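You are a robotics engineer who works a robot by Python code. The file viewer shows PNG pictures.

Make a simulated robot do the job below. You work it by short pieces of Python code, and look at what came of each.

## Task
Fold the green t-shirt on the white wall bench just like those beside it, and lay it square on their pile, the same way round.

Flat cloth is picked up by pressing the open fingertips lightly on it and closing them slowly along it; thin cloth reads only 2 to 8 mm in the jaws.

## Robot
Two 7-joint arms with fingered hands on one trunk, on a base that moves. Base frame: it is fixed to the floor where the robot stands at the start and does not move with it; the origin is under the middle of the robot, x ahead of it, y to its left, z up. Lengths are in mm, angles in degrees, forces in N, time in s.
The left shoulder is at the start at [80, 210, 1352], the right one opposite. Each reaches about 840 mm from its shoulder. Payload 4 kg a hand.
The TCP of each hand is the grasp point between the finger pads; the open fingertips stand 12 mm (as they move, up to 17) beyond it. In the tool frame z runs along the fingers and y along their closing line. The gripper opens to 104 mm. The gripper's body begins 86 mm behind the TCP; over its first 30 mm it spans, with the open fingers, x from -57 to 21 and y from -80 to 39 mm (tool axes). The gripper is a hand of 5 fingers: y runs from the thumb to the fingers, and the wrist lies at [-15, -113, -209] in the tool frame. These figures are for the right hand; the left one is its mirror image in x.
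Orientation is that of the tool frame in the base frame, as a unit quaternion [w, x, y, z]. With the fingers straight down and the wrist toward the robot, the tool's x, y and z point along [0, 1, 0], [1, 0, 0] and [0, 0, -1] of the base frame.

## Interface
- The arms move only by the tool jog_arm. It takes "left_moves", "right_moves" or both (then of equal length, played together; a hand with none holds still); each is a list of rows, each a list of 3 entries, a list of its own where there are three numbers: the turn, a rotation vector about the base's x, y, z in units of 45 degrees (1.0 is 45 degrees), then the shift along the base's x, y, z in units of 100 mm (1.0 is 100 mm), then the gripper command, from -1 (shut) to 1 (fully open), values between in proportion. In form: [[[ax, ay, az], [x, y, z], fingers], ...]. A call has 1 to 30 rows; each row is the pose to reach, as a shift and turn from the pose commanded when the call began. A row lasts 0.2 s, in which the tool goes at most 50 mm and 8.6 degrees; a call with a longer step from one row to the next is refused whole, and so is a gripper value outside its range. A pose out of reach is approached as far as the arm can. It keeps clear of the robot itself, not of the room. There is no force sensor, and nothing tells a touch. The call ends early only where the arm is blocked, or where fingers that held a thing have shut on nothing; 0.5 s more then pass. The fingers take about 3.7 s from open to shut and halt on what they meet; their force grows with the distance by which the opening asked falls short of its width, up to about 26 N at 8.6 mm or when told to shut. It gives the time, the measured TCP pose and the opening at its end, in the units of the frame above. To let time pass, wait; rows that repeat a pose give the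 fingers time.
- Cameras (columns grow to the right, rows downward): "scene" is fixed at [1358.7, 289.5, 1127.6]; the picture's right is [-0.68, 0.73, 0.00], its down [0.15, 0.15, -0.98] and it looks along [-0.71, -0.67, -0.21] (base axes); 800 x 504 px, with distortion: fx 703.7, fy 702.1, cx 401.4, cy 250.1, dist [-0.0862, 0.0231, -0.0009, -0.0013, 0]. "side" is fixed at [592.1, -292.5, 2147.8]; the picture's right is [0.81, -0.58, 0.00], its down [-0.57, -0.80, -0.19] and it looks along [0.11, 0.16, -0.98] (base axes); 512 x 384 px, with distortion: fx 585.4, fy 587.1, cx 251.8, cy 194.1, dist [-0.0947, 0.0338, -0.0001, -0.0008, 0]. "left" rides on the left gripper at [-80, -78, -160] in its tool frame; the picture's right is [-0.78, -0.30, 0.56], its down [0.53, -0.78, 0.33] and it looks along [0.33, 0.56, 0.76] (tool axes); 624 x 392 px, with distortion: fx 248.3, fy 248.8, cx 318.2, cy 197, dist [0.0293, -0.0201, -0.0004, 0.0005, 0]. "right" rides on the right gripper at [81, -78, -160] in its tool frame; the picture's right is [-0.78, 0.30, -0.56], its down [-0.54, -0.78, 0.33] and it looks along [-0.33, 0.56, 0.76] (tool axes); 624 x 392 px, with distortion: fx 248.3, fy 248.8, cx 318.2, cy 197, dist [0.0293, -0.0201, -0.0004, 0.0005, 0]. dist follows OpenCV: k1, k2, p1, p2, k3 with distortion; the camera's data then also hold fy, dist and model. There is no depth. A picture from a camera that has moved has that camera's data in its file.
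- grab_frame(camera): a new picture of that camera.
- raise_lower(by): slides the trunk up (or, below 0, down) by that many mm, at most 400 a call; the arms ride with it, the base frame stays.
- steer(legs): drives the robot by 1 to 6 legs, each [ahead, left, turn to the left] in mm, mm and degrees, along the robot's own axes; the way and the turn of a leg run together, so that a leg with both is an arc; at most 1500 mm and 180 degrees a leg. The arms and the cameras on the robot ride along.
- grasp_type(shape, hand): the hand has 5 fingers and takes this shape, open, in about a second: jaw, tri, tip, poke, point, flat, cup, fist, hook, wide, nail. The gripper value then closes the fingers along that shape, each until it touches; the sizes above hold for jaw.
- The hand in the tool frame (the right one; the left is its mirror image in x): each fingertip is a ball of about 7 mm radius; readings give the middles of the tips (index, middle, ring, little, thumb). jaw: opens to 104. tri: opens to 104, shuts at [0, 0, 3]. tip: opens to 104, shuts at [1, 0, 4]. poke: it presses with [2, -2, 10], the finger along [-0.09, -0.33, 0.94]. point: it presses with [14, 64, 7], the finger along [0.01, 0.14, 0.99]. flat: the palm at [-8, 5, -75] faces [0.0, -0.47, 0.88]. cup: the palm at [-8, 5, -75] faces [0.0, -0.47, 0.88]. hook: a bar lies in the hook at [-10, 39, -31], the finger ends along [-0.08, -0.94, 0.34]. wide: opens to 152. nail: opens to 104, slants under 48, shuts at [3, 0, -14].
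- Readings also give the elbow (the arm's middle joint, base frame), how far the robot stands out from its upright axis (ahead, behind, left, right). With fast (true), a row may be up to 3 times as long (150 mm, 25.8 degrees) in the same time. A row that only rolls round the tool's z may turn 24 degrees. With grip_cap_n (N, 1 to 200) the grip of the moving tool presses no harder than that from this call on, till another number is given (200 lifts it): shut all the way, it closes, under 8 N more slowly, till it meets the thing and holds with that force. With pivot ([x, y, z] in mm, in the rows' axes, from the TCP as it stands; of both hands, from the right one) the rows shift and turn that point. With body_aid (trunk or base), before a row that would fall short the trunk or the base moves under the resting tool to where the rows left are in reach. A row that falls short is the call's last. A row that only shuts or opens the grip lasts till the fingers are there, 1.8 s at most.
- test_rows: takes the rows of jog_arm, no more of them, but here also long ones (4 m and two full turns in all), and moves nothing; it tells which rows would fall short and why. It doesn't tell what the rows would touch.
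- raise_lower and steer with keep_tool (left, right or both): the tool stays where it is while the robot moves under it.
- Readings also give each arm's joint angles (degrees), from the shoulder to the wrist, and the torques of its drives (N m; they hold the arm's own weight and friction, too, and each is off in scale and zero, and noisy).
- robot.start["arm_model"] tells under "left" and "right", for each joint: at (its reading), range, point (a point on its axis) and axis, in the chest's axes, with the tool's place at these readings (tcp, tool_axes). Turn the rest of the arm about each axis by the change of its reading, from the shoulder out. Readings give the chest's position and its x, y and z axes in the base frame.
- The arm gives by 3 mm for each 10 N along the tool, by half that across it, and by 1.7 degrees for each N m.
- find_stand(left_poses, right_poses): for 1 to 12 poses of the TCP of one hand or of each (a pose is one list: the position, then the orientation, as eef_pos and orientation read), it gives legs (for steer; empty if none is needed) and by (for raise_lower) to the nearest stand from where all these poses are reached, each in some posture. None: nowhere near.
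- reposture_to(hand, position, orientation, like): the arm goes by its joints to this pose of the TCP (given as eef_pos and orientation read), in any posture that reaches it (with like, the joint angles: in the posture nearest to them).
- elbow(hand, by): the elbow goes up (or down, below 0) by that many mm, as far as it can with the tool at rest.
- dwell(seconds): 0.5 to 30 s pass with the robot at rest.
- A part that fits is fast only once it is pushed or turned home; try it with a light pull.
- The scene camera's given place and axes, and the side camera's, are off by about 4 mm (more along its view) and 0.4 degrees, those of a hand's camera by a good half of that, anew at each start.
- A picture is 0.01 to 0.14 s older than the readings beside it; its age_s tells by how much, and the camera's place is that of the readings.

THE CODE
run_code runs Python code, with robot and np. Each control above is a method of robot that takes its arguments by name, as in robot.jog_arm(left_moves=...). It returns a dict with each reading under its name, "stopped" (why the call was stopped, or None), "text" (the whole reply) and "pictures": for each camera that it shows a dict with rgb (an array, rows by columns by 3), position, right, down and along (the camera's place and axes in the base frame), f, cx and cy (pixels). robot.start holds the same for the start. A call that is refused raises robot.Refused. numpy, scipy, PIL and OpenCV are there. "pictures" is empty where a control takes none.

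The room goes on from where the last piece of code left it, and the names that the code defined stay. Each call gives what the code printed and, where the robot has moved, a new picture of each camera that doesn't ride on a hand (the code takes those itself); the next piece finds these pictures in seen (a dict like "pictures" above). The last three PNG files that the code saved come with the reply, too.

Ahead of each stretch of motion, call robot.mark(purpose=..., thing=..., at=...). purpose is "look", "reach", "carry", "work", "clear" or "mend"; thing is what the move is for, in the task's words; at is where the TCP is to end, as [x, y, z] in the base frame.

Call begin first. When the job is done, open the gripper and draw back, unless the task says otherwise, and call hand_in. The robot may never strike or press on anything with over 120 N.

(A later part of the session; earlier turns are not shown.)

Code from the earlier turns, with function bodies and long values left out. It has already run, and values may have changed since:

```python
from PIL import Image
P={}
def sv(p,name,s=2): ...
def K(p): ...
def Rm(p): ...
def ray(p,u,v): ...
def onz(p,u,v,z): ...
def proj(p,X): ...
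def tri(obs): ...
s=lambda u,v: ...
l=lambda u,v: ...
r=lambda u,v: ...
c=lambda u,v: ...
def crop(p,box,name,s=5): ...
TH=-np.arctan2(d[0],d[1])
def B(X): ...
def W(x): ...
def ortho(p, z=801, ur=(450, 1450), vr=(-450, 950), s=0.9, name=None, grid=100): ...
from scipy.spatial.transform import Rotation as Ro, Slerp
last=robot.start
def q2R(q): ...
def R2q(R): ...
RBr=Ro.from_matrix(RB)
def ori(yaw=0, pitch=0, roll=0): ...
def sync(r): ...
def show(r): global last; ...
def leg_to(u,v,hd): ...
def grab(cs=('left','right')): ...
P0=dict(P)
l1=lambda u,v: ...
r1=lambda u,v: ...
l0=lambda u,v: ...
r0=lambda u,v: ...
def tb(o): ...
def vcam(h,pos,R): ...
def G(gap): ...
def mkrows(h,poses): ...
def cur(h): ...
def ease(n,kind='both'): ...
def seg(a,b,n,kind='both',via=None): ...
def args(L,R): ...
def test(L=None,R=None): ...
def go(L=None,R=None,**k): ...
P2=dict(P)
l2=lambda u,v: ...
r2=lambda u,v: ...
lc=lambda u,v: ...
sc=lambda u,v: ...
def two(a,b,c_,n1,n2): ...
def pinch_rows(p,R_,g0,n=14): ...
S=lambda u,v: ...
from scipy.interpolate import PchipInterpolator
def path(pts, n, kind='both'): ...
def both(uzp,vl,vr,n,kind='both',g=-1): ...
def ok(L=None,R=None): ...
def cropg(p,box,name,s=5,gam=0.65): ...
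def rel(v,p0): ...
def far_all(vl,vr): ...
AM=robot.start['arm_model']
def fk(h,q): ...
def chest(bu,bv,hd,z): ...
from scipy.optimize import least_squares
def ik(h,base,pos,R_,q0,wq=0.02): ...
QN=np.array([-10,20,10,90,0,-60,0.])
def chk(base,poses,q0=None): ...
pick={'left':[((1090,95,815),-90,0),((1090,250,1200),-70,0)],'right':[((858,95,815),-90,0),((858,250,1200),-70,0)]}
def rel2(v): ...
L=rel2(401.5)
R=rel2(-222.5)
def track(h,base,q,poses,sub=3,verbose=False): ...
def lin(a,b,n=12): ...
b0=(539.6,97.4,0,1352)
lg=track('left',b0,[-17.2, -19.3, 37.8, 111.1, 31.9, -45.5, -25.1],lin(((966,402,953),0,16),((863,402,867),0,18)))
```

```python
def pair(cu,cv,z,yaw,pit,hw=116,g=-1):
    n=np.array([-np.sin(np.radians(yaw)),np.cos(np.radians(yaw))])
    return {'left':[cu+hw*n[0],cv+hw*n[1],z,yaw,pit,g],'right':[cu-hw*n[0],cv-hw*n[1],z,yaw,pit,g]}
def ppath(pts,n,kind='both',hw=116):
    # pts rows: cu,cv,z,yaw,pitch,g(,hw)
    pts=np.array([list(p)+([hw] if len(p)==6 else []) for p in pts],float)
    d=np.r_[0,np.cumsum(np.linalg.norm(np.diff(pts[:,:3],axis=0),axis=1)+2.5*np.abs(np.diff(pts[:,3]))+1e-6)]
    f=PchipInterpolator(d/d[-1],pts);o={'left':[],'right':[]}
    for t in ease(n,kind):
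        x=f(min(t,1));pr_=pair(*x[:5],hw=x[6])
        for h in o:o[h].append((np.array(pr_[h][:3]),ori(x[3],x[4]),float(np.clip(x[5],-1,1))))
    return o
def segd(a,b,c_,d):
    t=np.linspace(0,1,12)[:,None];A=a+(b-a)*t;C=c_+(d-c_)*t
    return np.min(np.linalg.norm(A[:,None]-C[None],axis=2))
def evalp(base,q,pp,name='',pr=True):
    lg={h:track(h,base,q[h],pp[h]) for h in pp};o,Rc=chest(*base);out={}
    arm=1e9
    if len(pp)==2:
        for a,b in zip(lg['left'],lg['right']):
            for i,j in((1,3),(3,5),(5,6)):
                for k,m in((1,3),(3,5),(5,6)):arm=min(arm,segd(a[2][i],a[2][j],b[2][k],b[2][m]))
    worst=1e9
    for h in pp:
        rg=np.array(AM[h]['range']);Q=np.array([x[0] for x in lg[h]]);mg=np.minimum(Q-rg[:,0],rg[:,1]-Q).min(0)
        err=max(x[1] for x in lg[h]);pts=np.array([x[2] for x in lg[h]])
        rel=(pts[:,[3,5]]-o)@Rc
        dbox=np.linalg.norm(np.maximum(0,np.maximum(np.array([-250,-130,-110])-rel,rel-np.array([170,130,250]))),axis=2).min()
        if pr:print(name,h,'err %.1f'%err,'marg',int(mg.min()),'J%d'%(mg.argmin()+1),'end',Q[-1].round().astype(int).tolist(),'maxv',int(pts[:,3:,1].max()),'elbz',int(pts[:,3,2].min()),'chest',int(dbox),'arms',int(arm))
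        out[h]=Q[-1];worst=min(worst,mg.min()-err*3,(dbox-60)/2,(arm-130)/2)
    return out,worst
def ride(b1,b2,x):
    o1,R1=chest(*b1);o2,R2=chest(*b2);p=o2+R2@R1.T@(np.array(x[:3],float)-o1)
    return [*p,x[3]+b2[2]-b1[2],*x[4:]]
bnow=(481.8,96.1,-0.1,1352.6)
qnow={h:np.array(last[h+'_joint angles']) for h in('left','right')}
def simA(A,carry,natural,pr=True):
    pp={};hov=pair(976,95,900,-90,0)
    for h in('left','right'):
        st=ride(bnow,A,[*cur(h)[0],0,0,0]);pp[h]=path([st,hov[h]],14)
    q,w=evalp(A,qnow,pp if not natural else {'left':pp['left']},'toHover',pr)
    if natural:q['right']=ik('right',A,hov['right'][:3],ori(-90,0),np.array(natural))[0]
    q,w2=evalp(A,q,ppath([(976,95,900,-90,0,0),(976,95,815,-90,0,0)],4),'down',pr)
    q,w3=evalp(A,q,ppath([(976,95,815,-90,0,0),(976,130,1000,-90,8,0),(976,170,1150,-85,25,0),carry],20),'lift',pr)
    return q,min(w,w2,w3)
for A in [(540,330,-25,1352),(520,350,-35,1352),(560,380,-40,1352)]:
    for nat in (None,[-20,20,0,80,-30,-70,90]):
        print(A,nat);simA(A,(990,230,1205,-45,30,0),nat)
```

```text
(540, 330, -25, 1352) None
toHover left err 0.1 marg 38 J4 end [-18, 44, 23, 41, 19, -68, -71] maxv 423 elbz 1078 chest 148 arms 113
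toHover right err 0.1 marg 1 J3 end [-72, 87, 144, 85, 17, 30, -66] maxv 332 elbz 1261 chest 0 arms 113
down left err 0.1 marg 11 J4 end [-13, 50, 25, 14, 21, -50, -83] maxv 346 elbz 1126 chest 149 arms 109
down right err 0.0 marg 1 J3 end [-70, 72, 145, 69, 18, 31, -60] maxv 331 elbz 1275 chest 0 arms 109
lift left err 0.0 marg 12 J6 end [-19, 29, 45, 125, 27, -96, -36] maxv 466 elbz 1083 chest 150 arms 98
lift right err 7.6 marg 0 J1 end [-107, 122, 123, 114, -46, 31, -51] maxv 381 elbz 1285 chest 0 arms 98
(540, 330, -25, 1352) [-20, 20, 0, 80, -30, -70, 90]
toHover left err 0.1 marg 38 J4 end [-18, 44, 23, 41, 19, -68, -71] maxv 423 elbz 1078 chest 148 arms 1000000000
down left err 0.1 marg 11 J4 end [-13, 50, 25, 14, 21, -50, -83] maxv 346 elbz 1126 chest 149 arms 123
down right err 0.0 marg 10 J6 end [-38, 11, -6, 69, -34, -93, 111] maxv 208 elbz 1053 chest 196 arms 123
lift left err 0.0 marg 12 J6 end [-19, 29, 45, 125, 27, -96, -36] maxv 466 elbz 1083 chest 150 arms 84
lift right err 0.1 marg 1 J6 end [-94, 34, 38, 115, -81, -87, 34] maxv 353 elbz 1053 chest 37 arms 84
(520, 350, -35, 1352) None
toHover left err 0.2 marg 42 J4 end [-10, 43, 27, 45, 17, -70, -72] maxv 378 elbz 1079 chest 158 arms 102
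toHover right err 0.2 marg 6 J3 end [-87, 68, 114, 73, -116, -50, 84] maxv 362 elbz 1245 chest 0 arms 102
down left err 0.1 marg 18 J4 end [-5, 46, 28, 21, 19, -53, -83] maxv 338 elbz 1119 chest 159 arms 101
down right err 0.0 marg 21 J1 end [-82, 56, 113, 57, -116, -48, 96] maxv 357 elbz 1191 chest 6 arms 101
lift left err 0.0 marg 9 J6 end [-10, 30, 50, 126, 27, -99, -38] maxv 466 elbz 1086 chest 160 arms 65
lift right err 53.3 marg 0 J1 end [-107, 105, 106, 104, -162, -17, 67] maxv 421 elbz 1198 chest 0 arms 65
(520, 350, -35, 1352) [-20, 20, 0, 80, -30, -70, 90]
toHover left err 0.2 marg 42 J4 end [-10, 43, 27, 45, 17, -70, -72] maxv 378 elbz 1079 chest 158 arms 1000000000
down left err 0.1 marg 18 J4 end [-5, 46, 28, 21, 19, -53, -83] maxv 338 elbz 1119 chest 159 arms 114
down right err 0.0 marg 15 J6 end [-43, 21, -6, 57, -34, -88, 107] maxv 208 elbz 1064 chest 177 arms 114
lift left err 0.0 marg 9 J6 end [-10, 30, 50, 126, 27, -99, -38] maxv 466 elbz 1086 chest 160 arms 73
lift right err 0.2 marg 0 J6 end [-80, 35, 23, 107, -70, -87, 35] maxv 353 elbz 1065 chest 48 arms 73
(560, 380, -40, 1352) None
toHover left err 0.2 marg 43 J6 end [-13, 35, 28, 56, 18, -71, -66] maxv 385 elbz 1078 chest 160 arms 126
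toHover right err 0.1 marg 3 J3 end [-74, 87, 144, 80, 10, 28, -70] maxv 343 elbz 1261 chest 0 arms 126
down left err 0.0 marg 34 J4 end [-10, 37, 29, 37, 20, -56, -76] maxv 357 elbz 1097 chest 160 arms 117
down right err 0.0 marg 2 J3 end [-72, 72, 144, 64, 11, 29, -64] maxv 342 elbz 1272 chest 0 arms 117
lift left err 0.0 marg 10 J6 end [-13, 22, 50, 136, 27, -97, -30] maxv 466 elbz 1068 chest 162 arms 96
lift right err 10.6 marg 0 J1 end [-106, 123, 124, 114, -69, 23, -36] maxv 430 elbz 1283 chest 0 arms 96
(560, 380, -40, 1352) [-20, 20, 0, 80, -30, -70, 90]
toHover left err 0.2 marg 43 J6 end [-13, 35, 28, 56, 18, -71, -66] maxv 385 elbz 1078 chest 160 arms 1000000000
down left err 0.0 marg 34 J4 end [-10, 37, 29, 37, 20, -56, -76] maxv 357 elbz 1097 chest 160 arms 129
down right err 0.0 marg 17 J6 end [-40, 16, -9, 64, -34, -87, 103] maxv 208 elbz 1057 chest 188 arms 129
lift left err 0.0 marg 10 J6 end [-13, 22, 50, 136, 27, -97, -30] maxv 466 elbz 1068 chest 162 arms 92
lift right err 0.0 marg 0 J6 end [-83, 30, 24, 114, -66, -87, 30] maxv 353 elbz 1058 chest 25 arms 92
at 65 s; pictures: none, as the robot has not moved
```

```python
import time
def rotm(a,th):
    Kx=np.array([[0,-a[2],a[1]],[a[2],0,-a[0]],[-a[1],a[0],0]]);return np.eye(3)+np.sin(th)*Kx+(1-np.cos(th))*Kx@Kx
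AMn={h:(np.array(AM[h]['axis'])/np.linalg.norm(AM[h]['axis'],axis=1)[:,None],np.array(AM[h]['point']),np.array(AM[h]['at']),np.array(AM[h]['tcp']),np.array(AM[h]['tool_axes']).T) for h in AM}
def fk(h,q):
    A_,Pn,at,tcp,TA=AMn[h];Rr=np.eye(3);t=np.zeros(3);pts=np.zeros((7,3));axs=np.zeros((7,3));th=np.radians(q-at)
    for i in range(7):
        pts[i]=Rr@Pn[i]+t;axs[i]=Rr@A_[i];Ri=rotm(A_[i],th[i]);t=Rr@(Pn[i]-Ri@Pn[i])+t;Rr=Rr@Ri
    return Rr@tcp+t,Rr@TA,pts,axs
def simA2(A,lift,j3,pr=True,j3l=None):
    hov=pair(976,95,900,-90,0);st=ride(bnow,A,[*cur('left')[0],0,0,0])
    q,w=evalp(A,qnow,{'left':path([st,hov['left']],8)},'toHover',pr)
    if j3l is not None:q['left']=ik('left',A,hov['left'][:3],ori(-90,0),np.array([0,35,j3l,50,20,-70,-50.]),wq=0.05)[0]
    q['right']=ik('right',A,hov['right'][:3],ori(-90,0),np.array([-30,20,j3,80,-30,-80,90.]),wq=0.05)[0];q0=dict(q)
    q,w2=evalp(A,q,ppath([(976,95,900,-90,0,0),(976,95,815,-90,0,0)],2),'down',pr)
    q,w3=evalp(A,q,ppath([(976,95,815,-90,0,0)]+lift,10),'lift',pr)
    return q,min(w,w2,w3),q0
rng=np.random.default_rng(0);best=[];t0=time.time()
while time.time()-t0<40:
    A=(int(rng.uniform(440,565)),int(rng.uniform(330,560)),int(rng.uniform(-65,-25)),1352)
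    cv=int(rng.uniform(60,260));cu=int(rng.uniform(960,1060));yw=int(rng.uniform(-90,-60));pt=int(rng.uniform(20,45));j3=int(rng.uniform(-50,10))
    lift=[(976,(95+cv)/2,1000,-90,pt*0.5,0),(cu,cv,1200,yw,pt,0)]
    q,w,_=simA2(A,lift,j3,False);best.append((round(w,1),A,lift,j3))
best.sort(key=lambda x:-x[0]);print(len(best))
for b in best[:8]:print(b)
simA2(*best[0][1:]);
```

```text
686
(np.float64(1.9), (561, 557, -62, 1352), [(976, 137.0, 1000, -90, 11.5, 0), (961, 179, 1200, -87, 23, 0)], 8)
(np.float64(0.7), (548, 501, -56, 1352), [(976, 85.5, 1000, -90, 14.0, 0), (977, 76, 1200, -75, 28, 0)], 0)
(np.float64(0.1), (559, 476, -50, 1352), [(976, 127.5, 1000, -90, 10.0, 0), (969, 160, 1200, -80, 20, 0)], -40)
(np.float64(-1.4), (562, 515, -55, 1352), [(976, 157.0, 1000, -90, 11.5, 0), (965, 219, 1200, -60, 23, 0)], -43)
(np.float64(-2.0), (536, 512, -58, 1352), [(976, 110.0, 1000, -90, 10.0, 0), (1033, 125, 1200, -71, 20, 0)], 8)
(np.float64(-2.1), (545, 432, -47, 1352), [(976, 80.5, 1000, -90, 11.0, 0), (981, 66, 1200, -68, 22, 0)], 9)
(np.float64(-2.2), (547, 494, -59, 1352), [(976, 88.5, 1000, -90, 13.0, 0), (977, 82, 1200, -77, 26, 0)], -36)
(np.float64(-3.7), (534, 431, -41, 1352), [(976, 90.0, 1000, -90, 12.0, 0), (1032, 85, 1200, -81, 24, 0)], 1)
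toHover left err 0.0 marg 36 J4 end [1, 47, 32, 39, 9, -60, -60] maxv 457 elbz 1081 chest 167 arms 1000000000
down left err 0.2 marg 7 J4 end [10, 52, 33, 10, 11, -39, -71] maxv 399 elbz 1138 chest 178 arms 178
down right err 0.2 marg 26 J4 end [-38, 40, -4, 29, -37, -61, 86] maxv 318 elbz 1103 chest 139 arms 178
lift left err 0.1 marg 13 J6 end [-1, 47, 38, 97, 23, -102, -49] maxv 423 elbz 1107 chest 167 arms 133
lift right err 0.1 marg 3 J6 end [-48, 47, -15, 87, -54, -111, 53] maxv 358 elbz 1092 chest 119 arms 133
at 65 s; pictures: none, as the robot has not moved
```

```python
a=ortho(P2['left'],z=852,ur=(860,1360),vr=(460,900),s=1.6,grid=50)
b=ortho(P0['left'],z=852,ur=(860,1360),vr=(460,900),s=1.6,grid=50)
d=ortho(P0['side'],z=852,ur=(860,1360),vr=(460,900),s=1.6,grid=50)
Image.fromarray(np.hstack([a,b])).save('o1.png');Image.fromarray(d).save('o2.png')
```

```text
at 65 s; pictures: o1.png, o2.png
```

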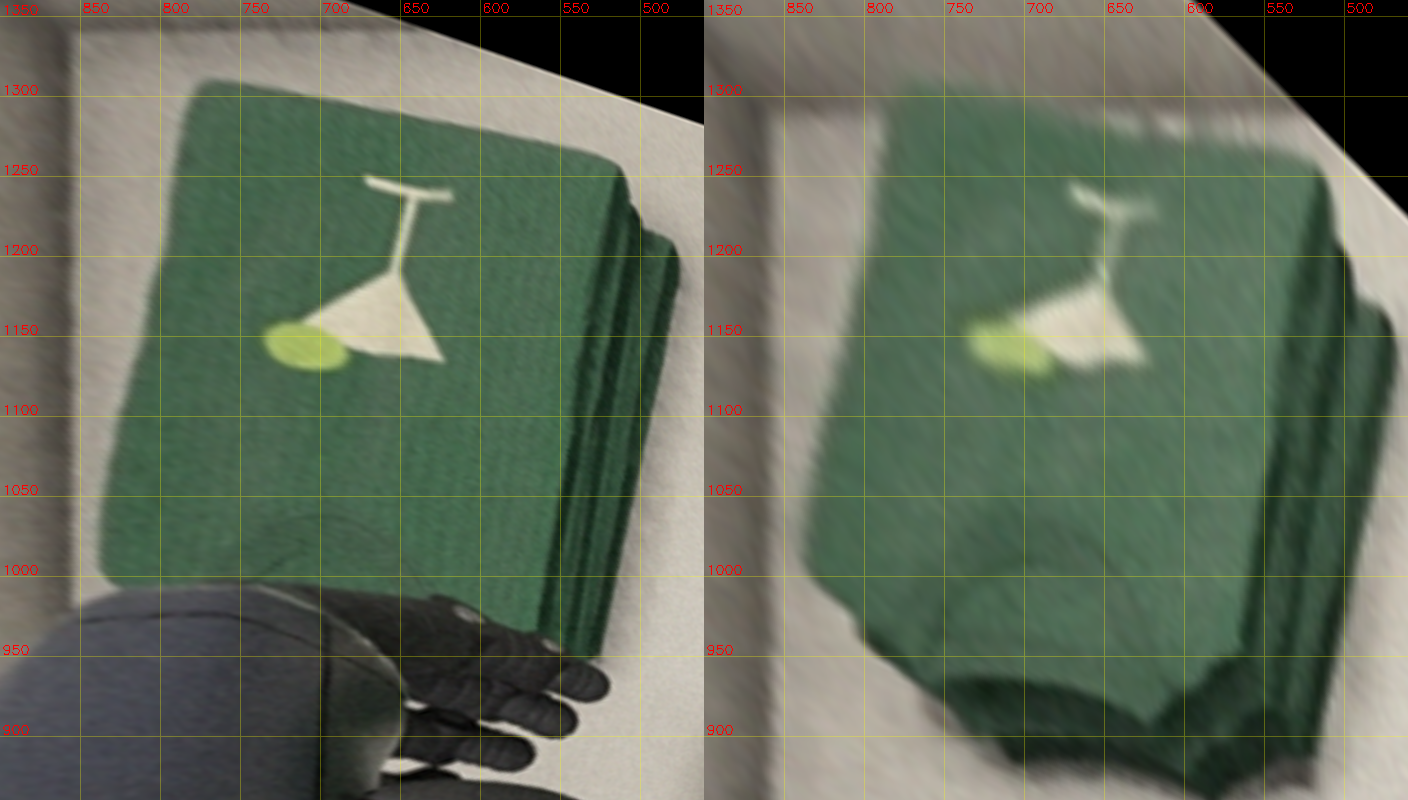

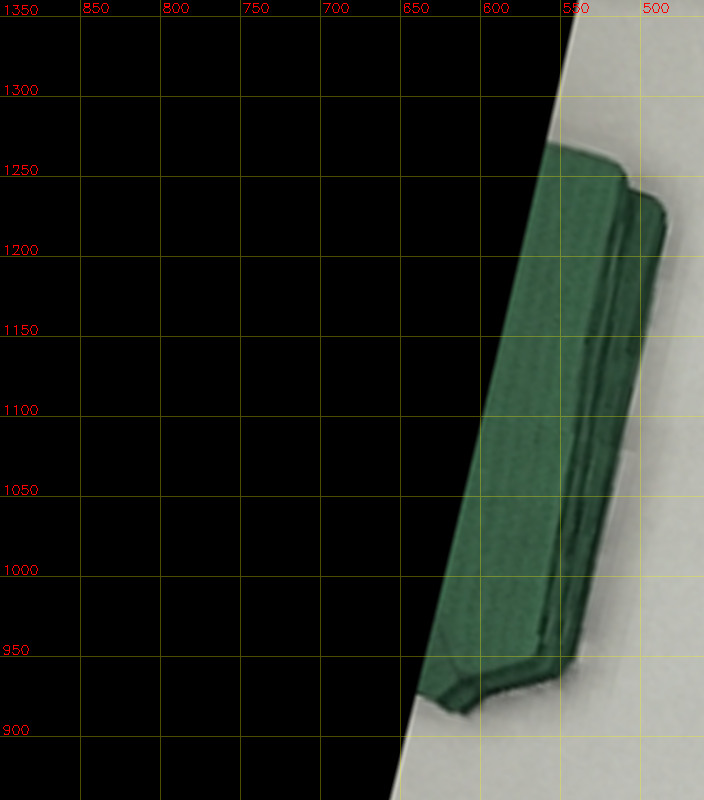

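```python
AX=np.array([np.cos(np.radians(-10)),np.sin(np.radians(-10))]);FE=np.array([1286.,644.])
def ax(s_,z,pit,g=-1): 
    p=FE+AX*s_;return (p[0],p[1],z,-10,pit,g)
def keep(b1,b2,q,x,pr,name):
    w=1e9;pr_=pair(*x[:5])
    for t in np.linspace(0.25,1,4):
        b=tuple(np.array(b1)*(1-t)+np.array(b2)*t)
        q,w1=evalp(b,q,{h:[(np.array(pr_[h][:3]),ori(x[3],x[4]),0)] for h in pr_},name,pr and t==1);w=min(w,w1)
    return q,w
def maxv(base,q):
    o,Rc=chest(*base);return (fk('left',q['left'])[2]@Rc.T+o)[3:,1].max()
def full(A,Bs,C,pt,j3,pr=True,smid=-190):
    T=ax(-375,1200,pt);cA=ride(Bs,A,T)
    lift=[(976,(95+cA[1])/2,1000,-90,pt*0.45,0),tuple(cA)]
    q,w,q0=simA2(A,lift,j3,pr)
    mid=ax(smid,1200-(smid+375)*0.9,8)
    w=min(w,(880-maxv(Bs,q))/2)
    q,w2=evalp(Bs,q,ppath([T,mid],5),'lay1',pr)
    q,w3=keep(Bs,C,q,mid,pr,'keep');w3=min(w3,(880-maxv(C,q))/2)
    q,w4=evalp(C,q,ppath([mid,ax(-30,877,-25),ax(-12,885,-15)],6),'lay2',pr)
    if pr:print('carry at A',np.round(cA))
    return min(w,w2,w3,w4),q0
best=[];t0=time.time()
while time.time()-t0<50:
    A=(int(rng.uniform(520,565)),int(rng.uniform(420,540)),int(rng.uniform(-62,-42)),1352)
    Bs=(int(rng.uniform(400,500)),int(rng.uniform(480,590)),int(rng.uniform(0,30)),1352)
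    C=(int(rng.uniform(620,665)),int(rng.uniform(520,600)),int(rng.uniform(-12,5)),1352)
    pt=int(rng.uniform(18,42));j3=int(rng.uniform(-60,10))
    best.append((round(float(full(A,Bs,C,pt,j3,False)[0]),1),A,Bs,C,pt,j3))
best.sort(key=lambda x:-x[0]);print(len(best))
for b in best[:8]:print(b)
full(*best[0][1:])
```

```text
561
(3.7, (558, 516, -60, 1352), (416, 555, 15, 1352), (641, 544, -2, 1352), 28, 5)
(3.4, (554, 446, -50, 1352), (404, 586, 17, 1352), (633, 590, 0, 1352), 19, 4)
(2.7, (564, 467, -46, 1352), (400, 555, 12, 1352), (643, 573, -2, 1352), 23, -38)
(2.0, (552, 473, -47, 1352), (425, 573, 23, 1352), (656, 590, -9, 1352), 36, 0)
(1.1, (562, 433, -48, 1352), (448, 580, 16, 1352), (641, 588, -5, 1352), 24, -37)
(1.0, (559, 518, -59, 1352), (428, 558, 19, 1352), (646, 526, 0, 1352), 27, -47)
(0.7, (544, 492, -61, 1352), (421, 501, 22, 1352), (661, 539, 1, 1352), 19, -28)
(0.7, (543, 463, -50, 1352), (431, 535, 20, 1352), (654, 578, 4, 1352), 24, -6)
toHover left err 0.0 marg 45 J4 end [0, 42, 32, 48, 11, -64, -62] maxv 427 elbz 1080 chest 168 arms 1000000000
down left err 0.1 marg 23 J4 end [5, 44, 33, 25, 14, -48, -72] maxv 385 elbz 1118 chest 173 arms 160
down right err 0.1 marg 35 J4 end [-41, 35, -6, 37, -36, -67, 88] maxv 289 elbz 1091 chest 148 arms 160
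lift left err 0.1 marg 30 J6 end [-25, 37, 34, 108, 16, -85, -32] maxv 389 elbz 1102 chest 149 arms 137
lift right err 0.0 marg 12 J6 end [-31, 29, -14, 116, -54, -103, 37] maxv 291 elbz 1079 chest 115 arms 137
lay1 left err 0.2 marg 32 J4 end [-18, 61, 27, 35, -3, -52, -29] maxv 867 elbz 1105 chest 142 arms 223
lay1 right err 0.2 marg 16 J6 end [-13, 37, 1, 74, -27, -74, 36] maxv 609 elbz 1076 chest 143 arms 223
keep left err 0.0 marg 32 J6 end [-21, 10, 44, 114, 16, -82, -30] maxv 830 elbz 1054 chest 194 arms 230
keep right err 0.1 marg 22 J6 end [-39, 19, -12, 101, -34, -92, 50] maxv 572 elbz 1062 chest 122 arms 230
lay2 left err 0.1 marg 18 J4 end [-4, 52, 36, 32, -19, -59, -25] maxv 822 elbz 1061 chest 157 arms 224
lay2 right err 0.1 marg 15 J4 end [-23, 51, -3, 28, -11, -62, 37] maxv 564 elbz 1066 chest 143 arms 224
carry at A [ 8.36e+02  7.20e+01  1.20e+03 -8.50e+01  2.80e+01 -1.00e+00]
at 65 s; pictures: none, as the robot has not moved
```

```python
cropg(P['scene'],(600,130,800,504),'c1.png',3,0.45)
for uv in [(644,166),(708,173),(790,172)]:
    o,d=ray(P['scene'],*uv);o=B(o);d=B(d)
    print(uv,[(w,((o+d*((96+w)-o[1])/d[1])-[481.8,96,0]).round().tolist()) for w in(-120,-100,-80,80,100,120)])
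```

```text
(644, 166) [(-120, [-101.0, -120.0, 1030.0]), (-100, [-82.0, -100.0, 1032.0]), (-80, [-62.0, -80.0, 1035.0]), (80, [95.0, 80.0, 1055.0]), (100, [115.0, 100.0, 1057.0]), (120, [135.0, 120.0, 1059.0])]
(708, 173) [(-120, [-241.0, -120.0, 1014.0]), (-100, [-218.0, -100.0, 1017.0]), (-80, [-195.0, -80.0, 1020.0]), (80, [-9.0, 80.0, 1043.0]), (100, [14.0, 100.0, 1045.0]), (120, [37.0, 120.0, 1048.0])]
(790, 172) [(-120, [-449.0, -120.0, 1008.0]), (-100, [-421.0, -100.0, 1011.0]), (-80, [-392.0, -80.0, 1014.0]), (80, [-164.0, 80.0, 1038.0]), (100, [-136.0, 100.0, 1041.0]), (120, [-107.0, 120.0, 1044.0])]
at 65 s; pictures: c1.png
```

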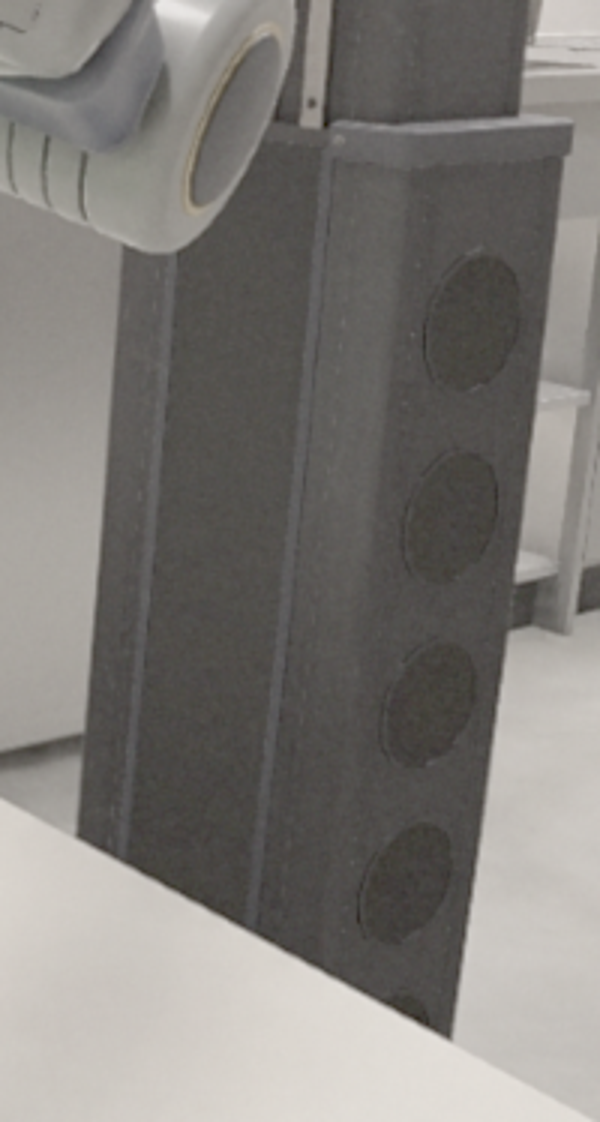

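```python
lg=leg_to(555,495,-56);print(lg)
robot.mark(purpose='reach',thing='green t-shirt, middle of the strip',at=W([1093,93,930]).tolist())
res=robot.steer(legs=[lg]);sync(res);show(res)
def basenow():
    x,y,hd=last['robot x, y, heading'];b=B([x,y,0]);return (b[0],b[1],hd-np.degrees(TH),last['chest position'][2])
def qn(): return {h:np.array(last[h+'_joint angles']) for h in('left','right')}
A=basenow()
for j3 in (5,-15):
    qt=ik('right',A,(859,93,935),ori(-90,0),np.array([-30,20,j3,80,-30,-80,90.]),wq=0.05);print(qt[0].round(),qt[1])
    o,Rc=chest(*A)
    for t in np.linspace(0,1,6):
        p,Rr,pts,_=fk('right',qn()['right']*(1-t)+qt[0]*t);print('  ',(o+Rc@p).round(),(o+Rc@pts[3]).round(),(o+Rc@pts[5]).round())
grab(('left','right','side','scene'))
sv(P['left'],'left.png');sv(P['right'],'right.png')
```

```text
[-128.07823366415028, 402.237973372939, -55.87619865289148]
t 67.9 stopped None
left pos [1118.8  191.4  945.3] cmd [1118.8  191.4  945.3] ypr [-56.2  -0.1   0. ] gap 79.4 elbow [ 808.  427. 1079.]
   tips [[-6.3, 45.1, 5.5], [10.9, 45.4, 3.6], [28.3, 46.2, 0.0], [42.4, 47.3, -14.1], [-0.2, -47.0, 2.6]]
   q [-10.3, 27.4, 38.4, 79.6, 1.0, -68.6, -30.1] tq [0.21, 9.3, -1.87, 6.39, 0.45, 0.8, -0.05]
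right pos [ 600.3 -155.8  944.7] cmd [ 600.3 -155.8  944.7] ypr [-56.3  -0.1   0.1] gap 79.4 elbow [ 671.  174. 1261.]
   tips [[5.8, 45.2, 5.1], [-11.1, 46.2, 3.9], [-28.2, 45.9, 1.0], [-42.2, 45.1, -13.3], [-0.1, -47.5, 2.4]]
   q [-23.3, 70.9, 109.0, 78.6, -34.0, -55.9, -80.7] tq [-0.62, 12.01, -4.73, 1.84, 0.69, 0.08, 0.03]
base [549.9 497.6] -56.1 chest z 1352.6 out [640.0, 270.0, 370.0, 380.0]
[-39.  32.  -4.  65. -34. -88.  76.] 0.026841366777534213
   [ 599. -152.  948.] [ 670.  175. 1261.] [ 523.  -65. 1157.]
   [ 639. -176. 1001.] [ 662.  199. 1216.] [ 566.  -85. 1209.]
   [ 711. -158. 1032.] [ 645.  222. 1175.] [ 644.  -70. 1244.]
   [ 788.  -99. 1029.] [ 620.  243. 1139.] [ 736.  -14. 1246.]
   [843. -10. 993.] [ 589.  259. 1110.] [ 811.   83. 1211.]
   [859.  93. 935.] [ 556.  272. 1088.] [ 844.  207. 1144.]
[-33.  33. -16.  65. -28. -90.  79.] 0.02789117783893277
   [ 599. -152.  948.] [ 670.  175. 1261.] [ 523.  -65. 1157.]
   [ 635. -188. 1015.] [ 659.  193. 1216.] [ 561.  -91. 1220.]
   [ 712. -173. 1055.] [ 640.  211. 1175.] [ 641.  -77. 1261.]
   [ 794. -111. 1051.] [ 614.  227. 1140.] [ 736.  -19. 1263.]
   [ 850.  -16. 1006.] [ 583.  240. 1111.] [ 813.   80. 1221.]
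   [859.  93. 935.] [ 552.  251. 1090.] [ 844.  207. 1144.]
at 68 s; pictures: scene, side, left.png, right.png
```

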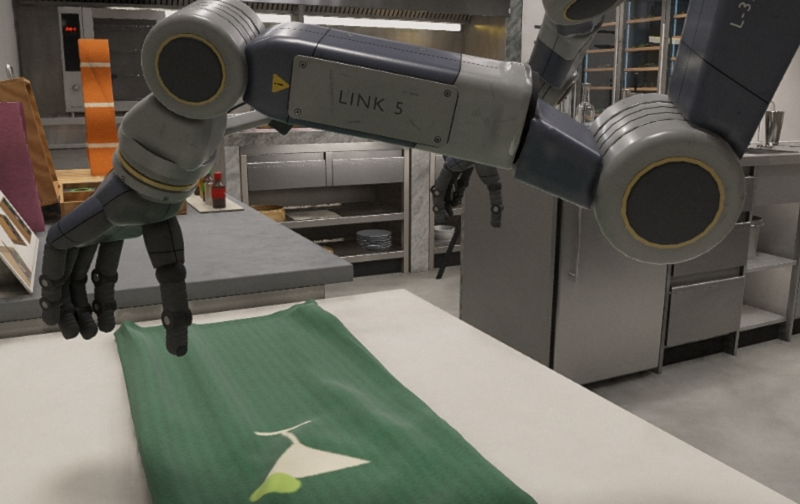

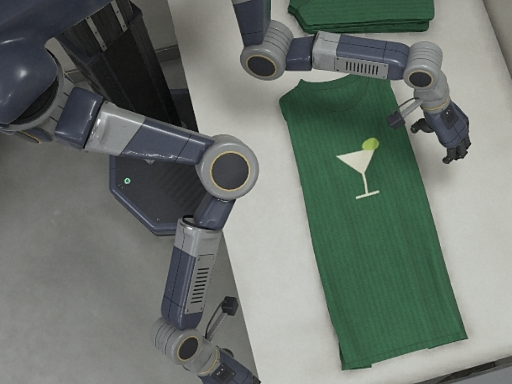

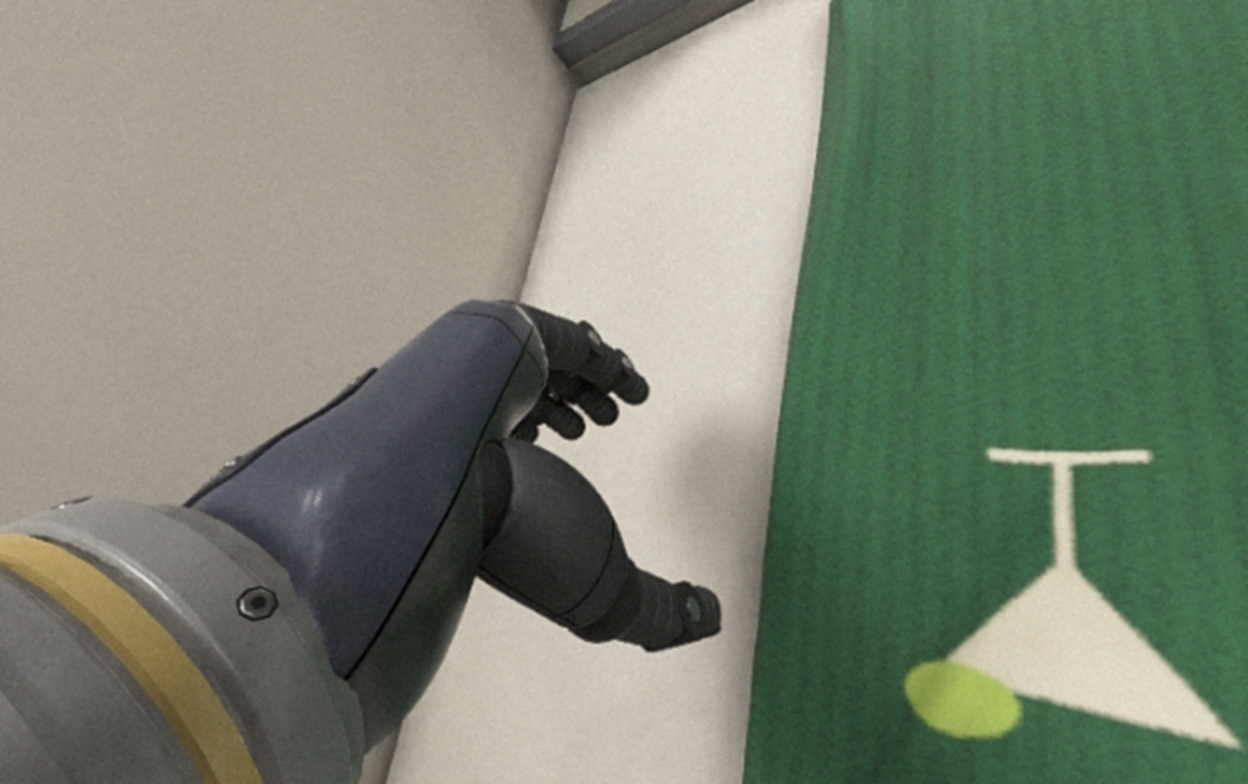

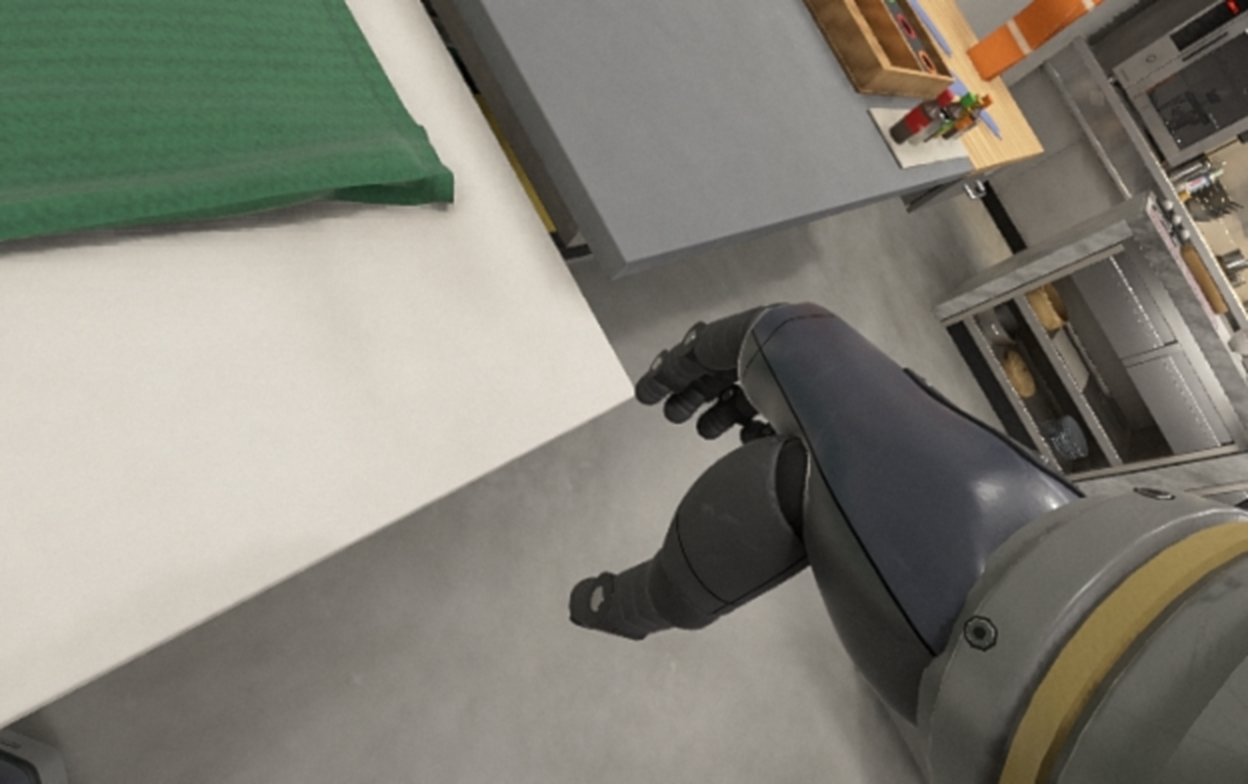

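```python
ortho(P['side'],z=810,name='o1.png',ur=(700,1250),vr=(-320,560),s=1.4,grid=50);PS=dict(P)
ortho(P['left'],z=810,name='o2.png',ur=(800,1200),vr=(-100,300),s=2,grid=50)
qt=ik('right',A,(859,93,925),ori(-90,0),np.array([-30,20,-12,80,-30,-80,90.]),wq=0.05)[0];print(qt.round())
robot.mark(purpose='reach',thing='green t-shirt, middle of the strip',at=W([859,93,925]).tolist())
res=robot.reposture_to(hand='right',position=W([859,93,925]).tolist(),orientation=R2q(ori(-90,0)),like=qt.tolist());sync(res);show(res)
grab(('left','right'))
ortho(P['right'],z=810,name='o3.png',ur=(750,1150),vr=(-100,300),s=2,grid=50)
```

```text
[-34.  32. -14.  64. -29. -88.  79.]
t 72.5 stopped None
left pos [1120.1  192.7  944.9] cmd [1120.1  192.7  944.9] ypr [-56.2  -0.1  -0.1] gap 79.4 elbow [ 808.  427. 1079.]
   tips [[-6.3, 45.1, 5.5], [10.9, 45.4, 3.6], [28.3, 46.2, 0.0], [42.4, 47.3, -14.1], [-0.2, -47.0, 2.6]]
   q [-10.3, 27.4, 38.4, 79.5, 1.0, -68.6, -30.1] tq [-0.03, 9.56, -1.92, 6.21, 0.42, 0.82, -0.08]
right pos [859.5  93.  925.6] cmd [859.5  93.  925.6] ypr [-89.7  -0.    0.1] gap 79.4 elbow [ 549.  256. 1086.]
   tips [[5.8, 45.2, 5.1], [-11.1, 46.2, 3.9], [-28.2, 45.9, 1.0], [-42.2, 45.1, -13.3], [-0.1, -47.5, 2.4]]
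   q [-34.1, 31.3, -13.5, 65.1, -29.4, -88.4, 78.8] tq [-0.02, 11.0, -0.08, 6.27, -0.84, 0.32, 0.0]
base [550.  497.6] -56.1 chest z 1352.7 out [640.0, 270.0, 370.0, 300.0]
at 73 s; pictures: scene, side, o1.png, o2.png, o3.png
```

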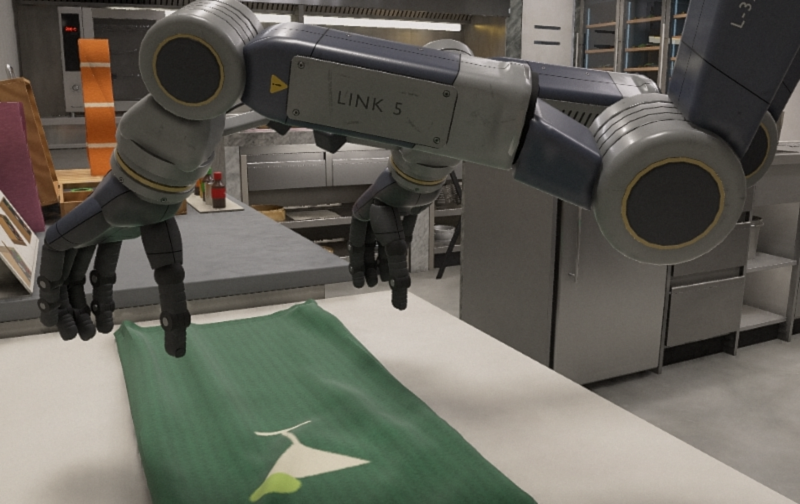

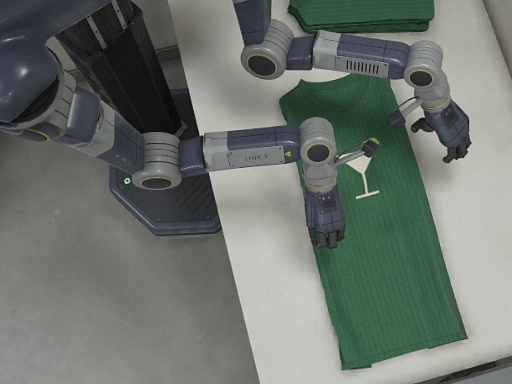

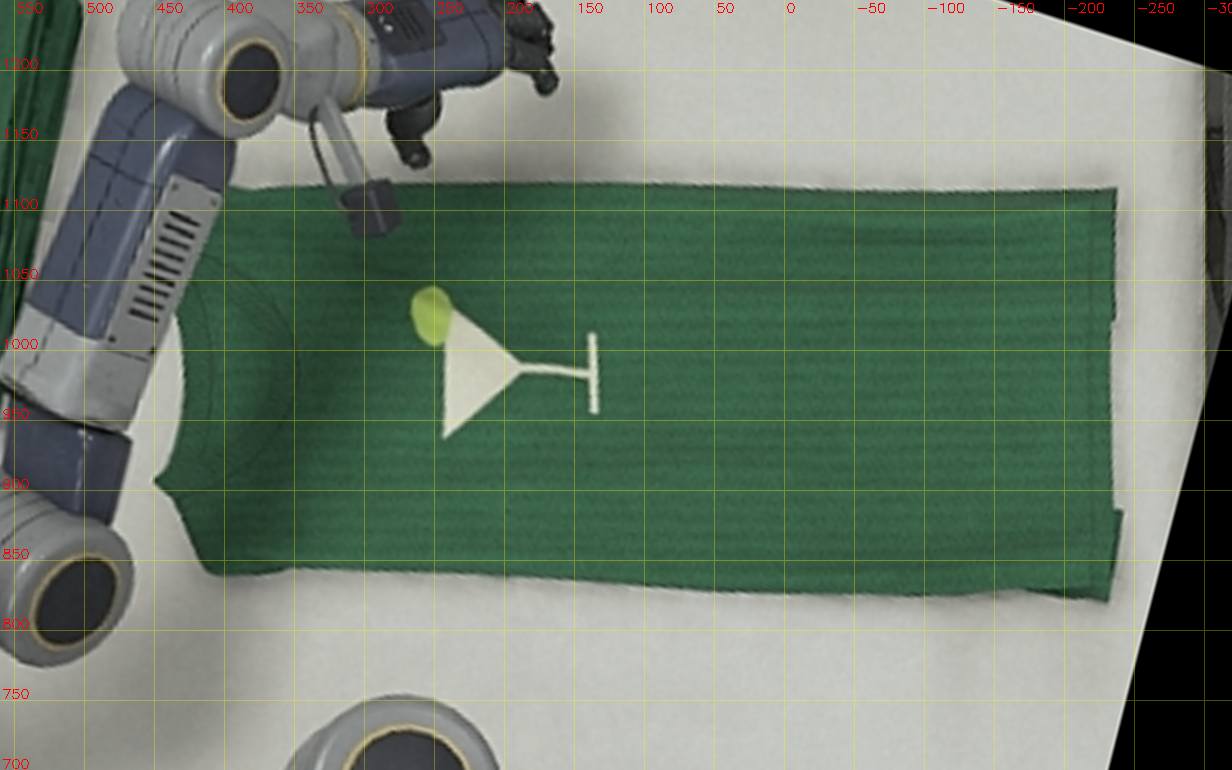

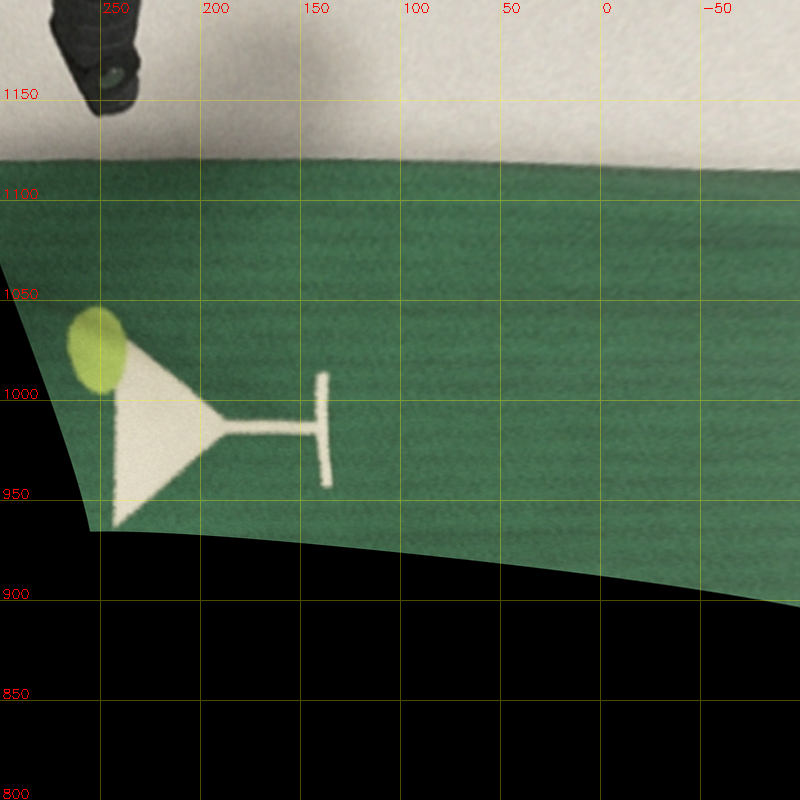

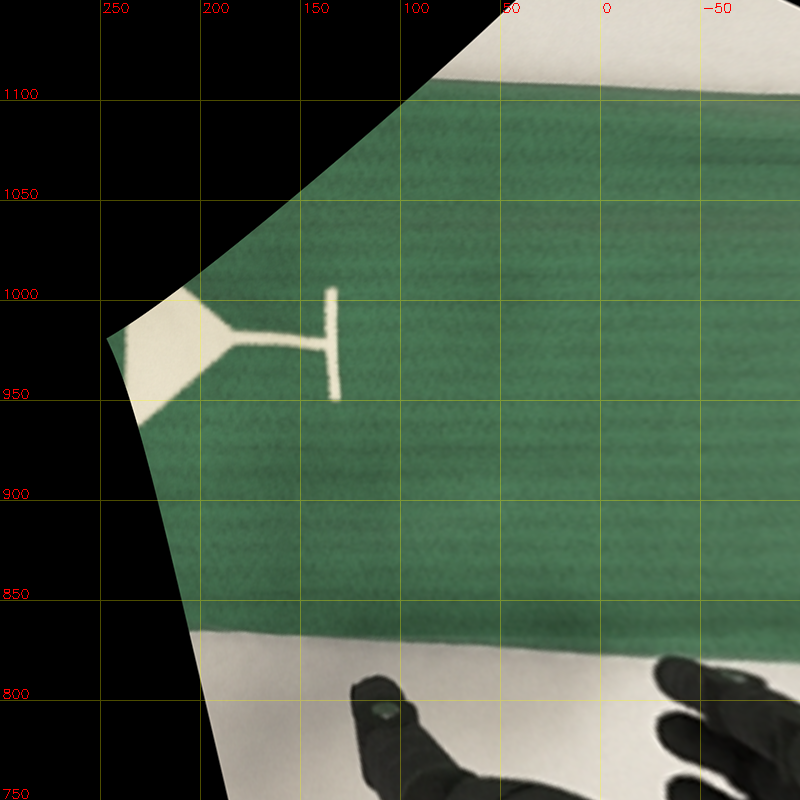

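```python
VF=90
L=path([[*cur('left')[0],-56.2,0,G(78)],[1097,110,895,-84,-0.5,G(73)],[1089,VF,845,-90,-1.3,G(72)],[1089,VF,811,-90,-1.3,G(72)]],12)
R=path([[*cur('right')[0],-89.7,0,G(78)],[862,VF,850,-90,-1.0,G(72)],[862,VF,811,-90,-1.0,G(72)]],12)
evalp(basenow(),qn(),{'left':L,'right':R},'down')
if ok(L,R):
    robot.mark(purpose='reach',thing='green t-shirt, middle of the strip',at=W([1089,VF,811]).tolist())
    res=go(L,R)
grab(('left','right'))
sv(P['left'],'left.png');sv(P['right'],'right.png')
```

```text
down left err 0.0 marg 16 J4 end [4, 48, 32, 18, 12, -45, -72] maxv 423 elbz 1082 chest 166 arms 162
down right err 0.2 marg 27 J6 end [-35, 34, -14, 39, -30, -69, 91] maxv 256 elbz 1088 chest 153 arms 162
t 75.4 stopped None
left pos [1089.4   88.7  815.1] cmd [1089.   90.  811.] ypr [-89.7  -0.6   0.3] gap 68.8 elbow [ 883.  378. 1132.]
   tips [[-5.8, 42.9, 4.2], [11.5, 42.6, 3.7], [28.3, 42.9, -0.2], [41.1, 45.6, -13.7], [0.5, -44.6, 2.9]]
   q [3.0, 45.8, 30.6, 22.5, 14.1, -46.6, -70.9] tq [-0.01, 10.26, -0.56, 3.19, -0.06, 0.22, -0.14]
right pos [861.9  89.1 814.7] cmd [862.  90. 811.] ypr [-90.1  -0.5   0.1] gap 62.7 elbow [ 558.  256. 1091.]
   tips [[5.9, 38.3, 3.9], [-10.9, 41.0, 3.6], [-26.7, 38.7, 0.8], [-41.2, 38.7, -11.3], [1.7, -34.2, 2.7]]
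   q [-35.6, 33.2, -13.7, 40.9, -30.6, -70.2, 91.3] tq [-0.26, 8.15, -0.15, 3.13, 0.24, 0.12, -0.06]
base [550.  497.6] -56.1 chest z 1353.0 out [710.0, 270.0, 350.0, 300.0]
at 76 s; pictures: scene, side, left.png, right.png
```

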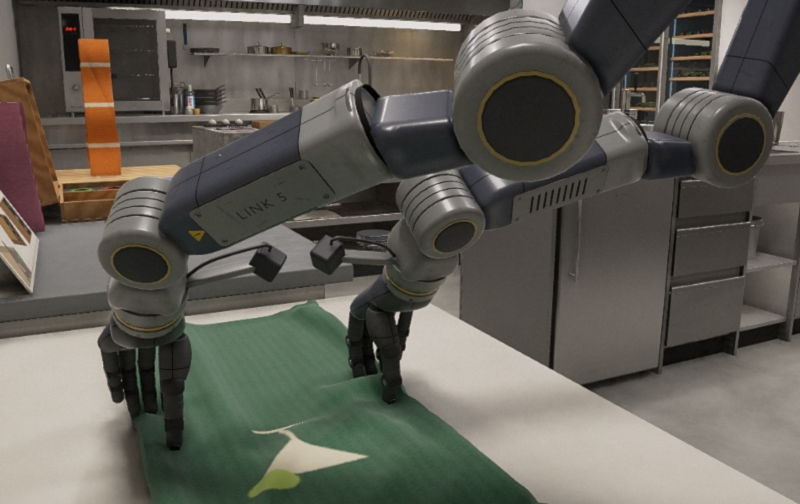

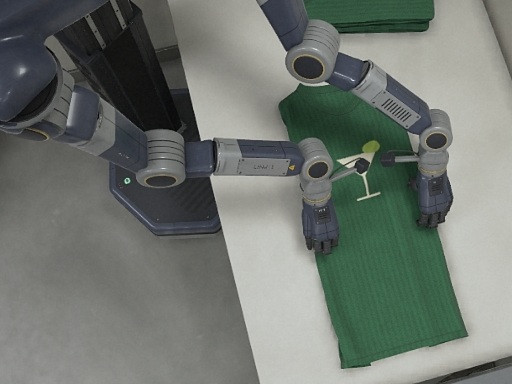

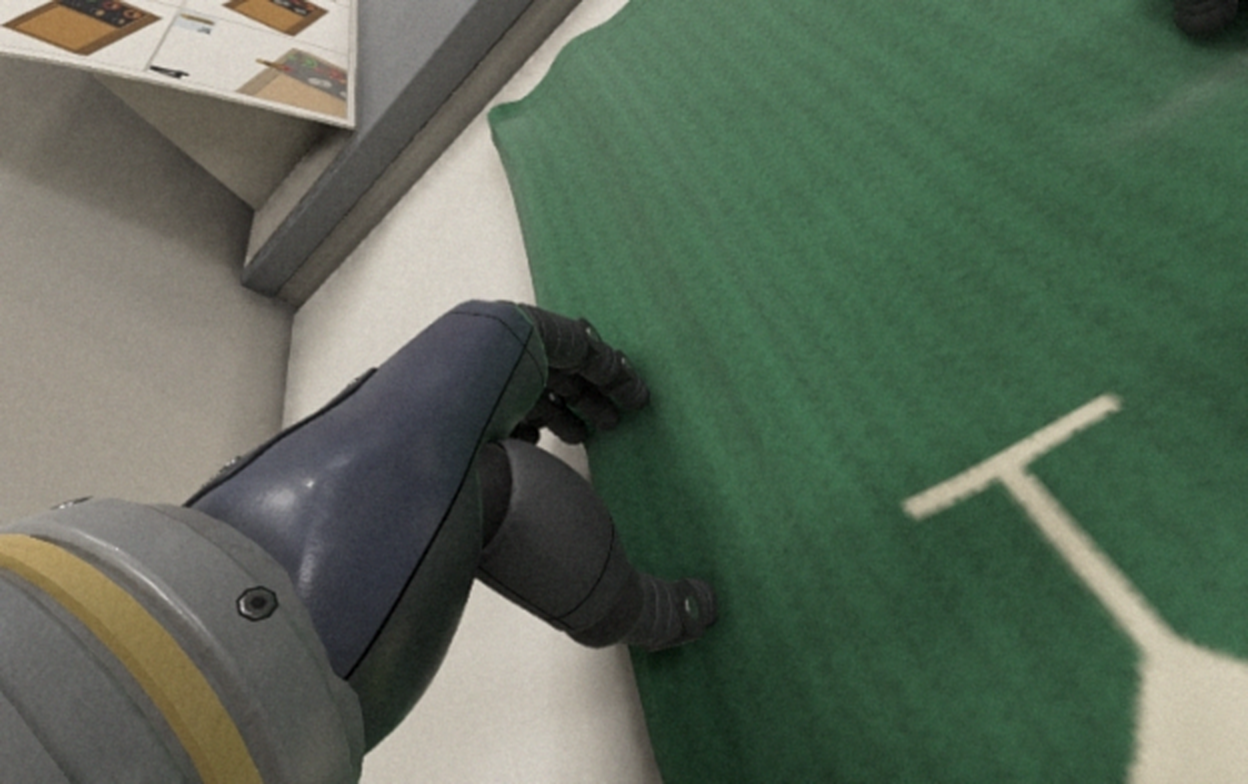

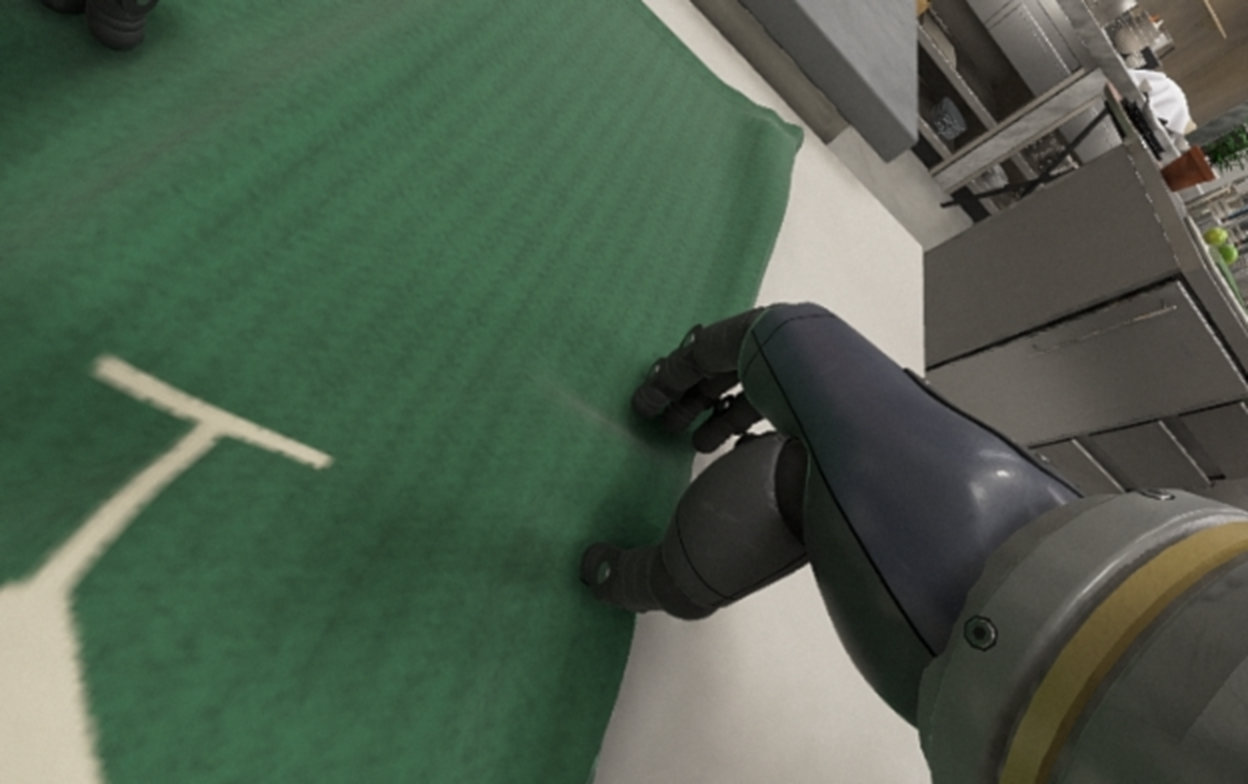

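```python
L=pinch_rows((1089,VF,811),ori(-90,-1.3),68,14)
R=pinch_rows((862,VF,811),ori(-90,-1.0),62,14)
robot.mark(purpose='work',thing='green t-shirt, pinch the middle fold',at=W([1089,VF,811]).tolist())
res=go(L,R,grip_cap_n=22)
grab(('left','right','scene'))
sv(P['left'],'left.png');sv(P['right'],'right.png');cropg(P['scene'],(80,280,560,504),'c1.png',3)
```

```text
t 83.0 stopped None
left pos [1089.5   88.2  815. ] cmd [1089.   90.  811.] ypr [-89.8  -0.9   0.2] gap 11.5 elbow [ 883.  378. 1132.]
   tips [[-6.0, 12.7, 2.4], [10.8, 13.3, 3.3], [27.9, 11.3, 1.3], [43.1, 11.6, -12.4], [-0.1, -5.8, 1.0]]
   q [3.0, 45.9, 30.5, 22.6, 14.0, -46.8, -70.6] tq [0.13, 9.59, -0.98, 3.07, -0.22, -0.01, -0.12]
right pos [862.3  90.  814.1] cmd [862.  90. 811.] ypr [-90.1  -0.8  -0. ] gap 10.2 elbow [ 558.  256. 1091.]
   tips [[5.1, 12.1, 1.8], [-11.0, 11.5, 2.5], [-28.3, 7.9, 1.2], [-42.9, 11.1, -11.8], [0.9, -6.1, 1.3]]
   q [-35.6, 33.1, -13.6, 41.1, -30.3, -70.3, 91.1] tq [-0.07, 8.76, -0.09, 3.74, -0.26, -0.08, -0.02]
base [550.  497.6] -56.1 chest z 1352.8 out [700.0, 270.0, 350.0, 300.0]
at 83 s; pictures: scene, side, left.png, right.png, c1.png
```

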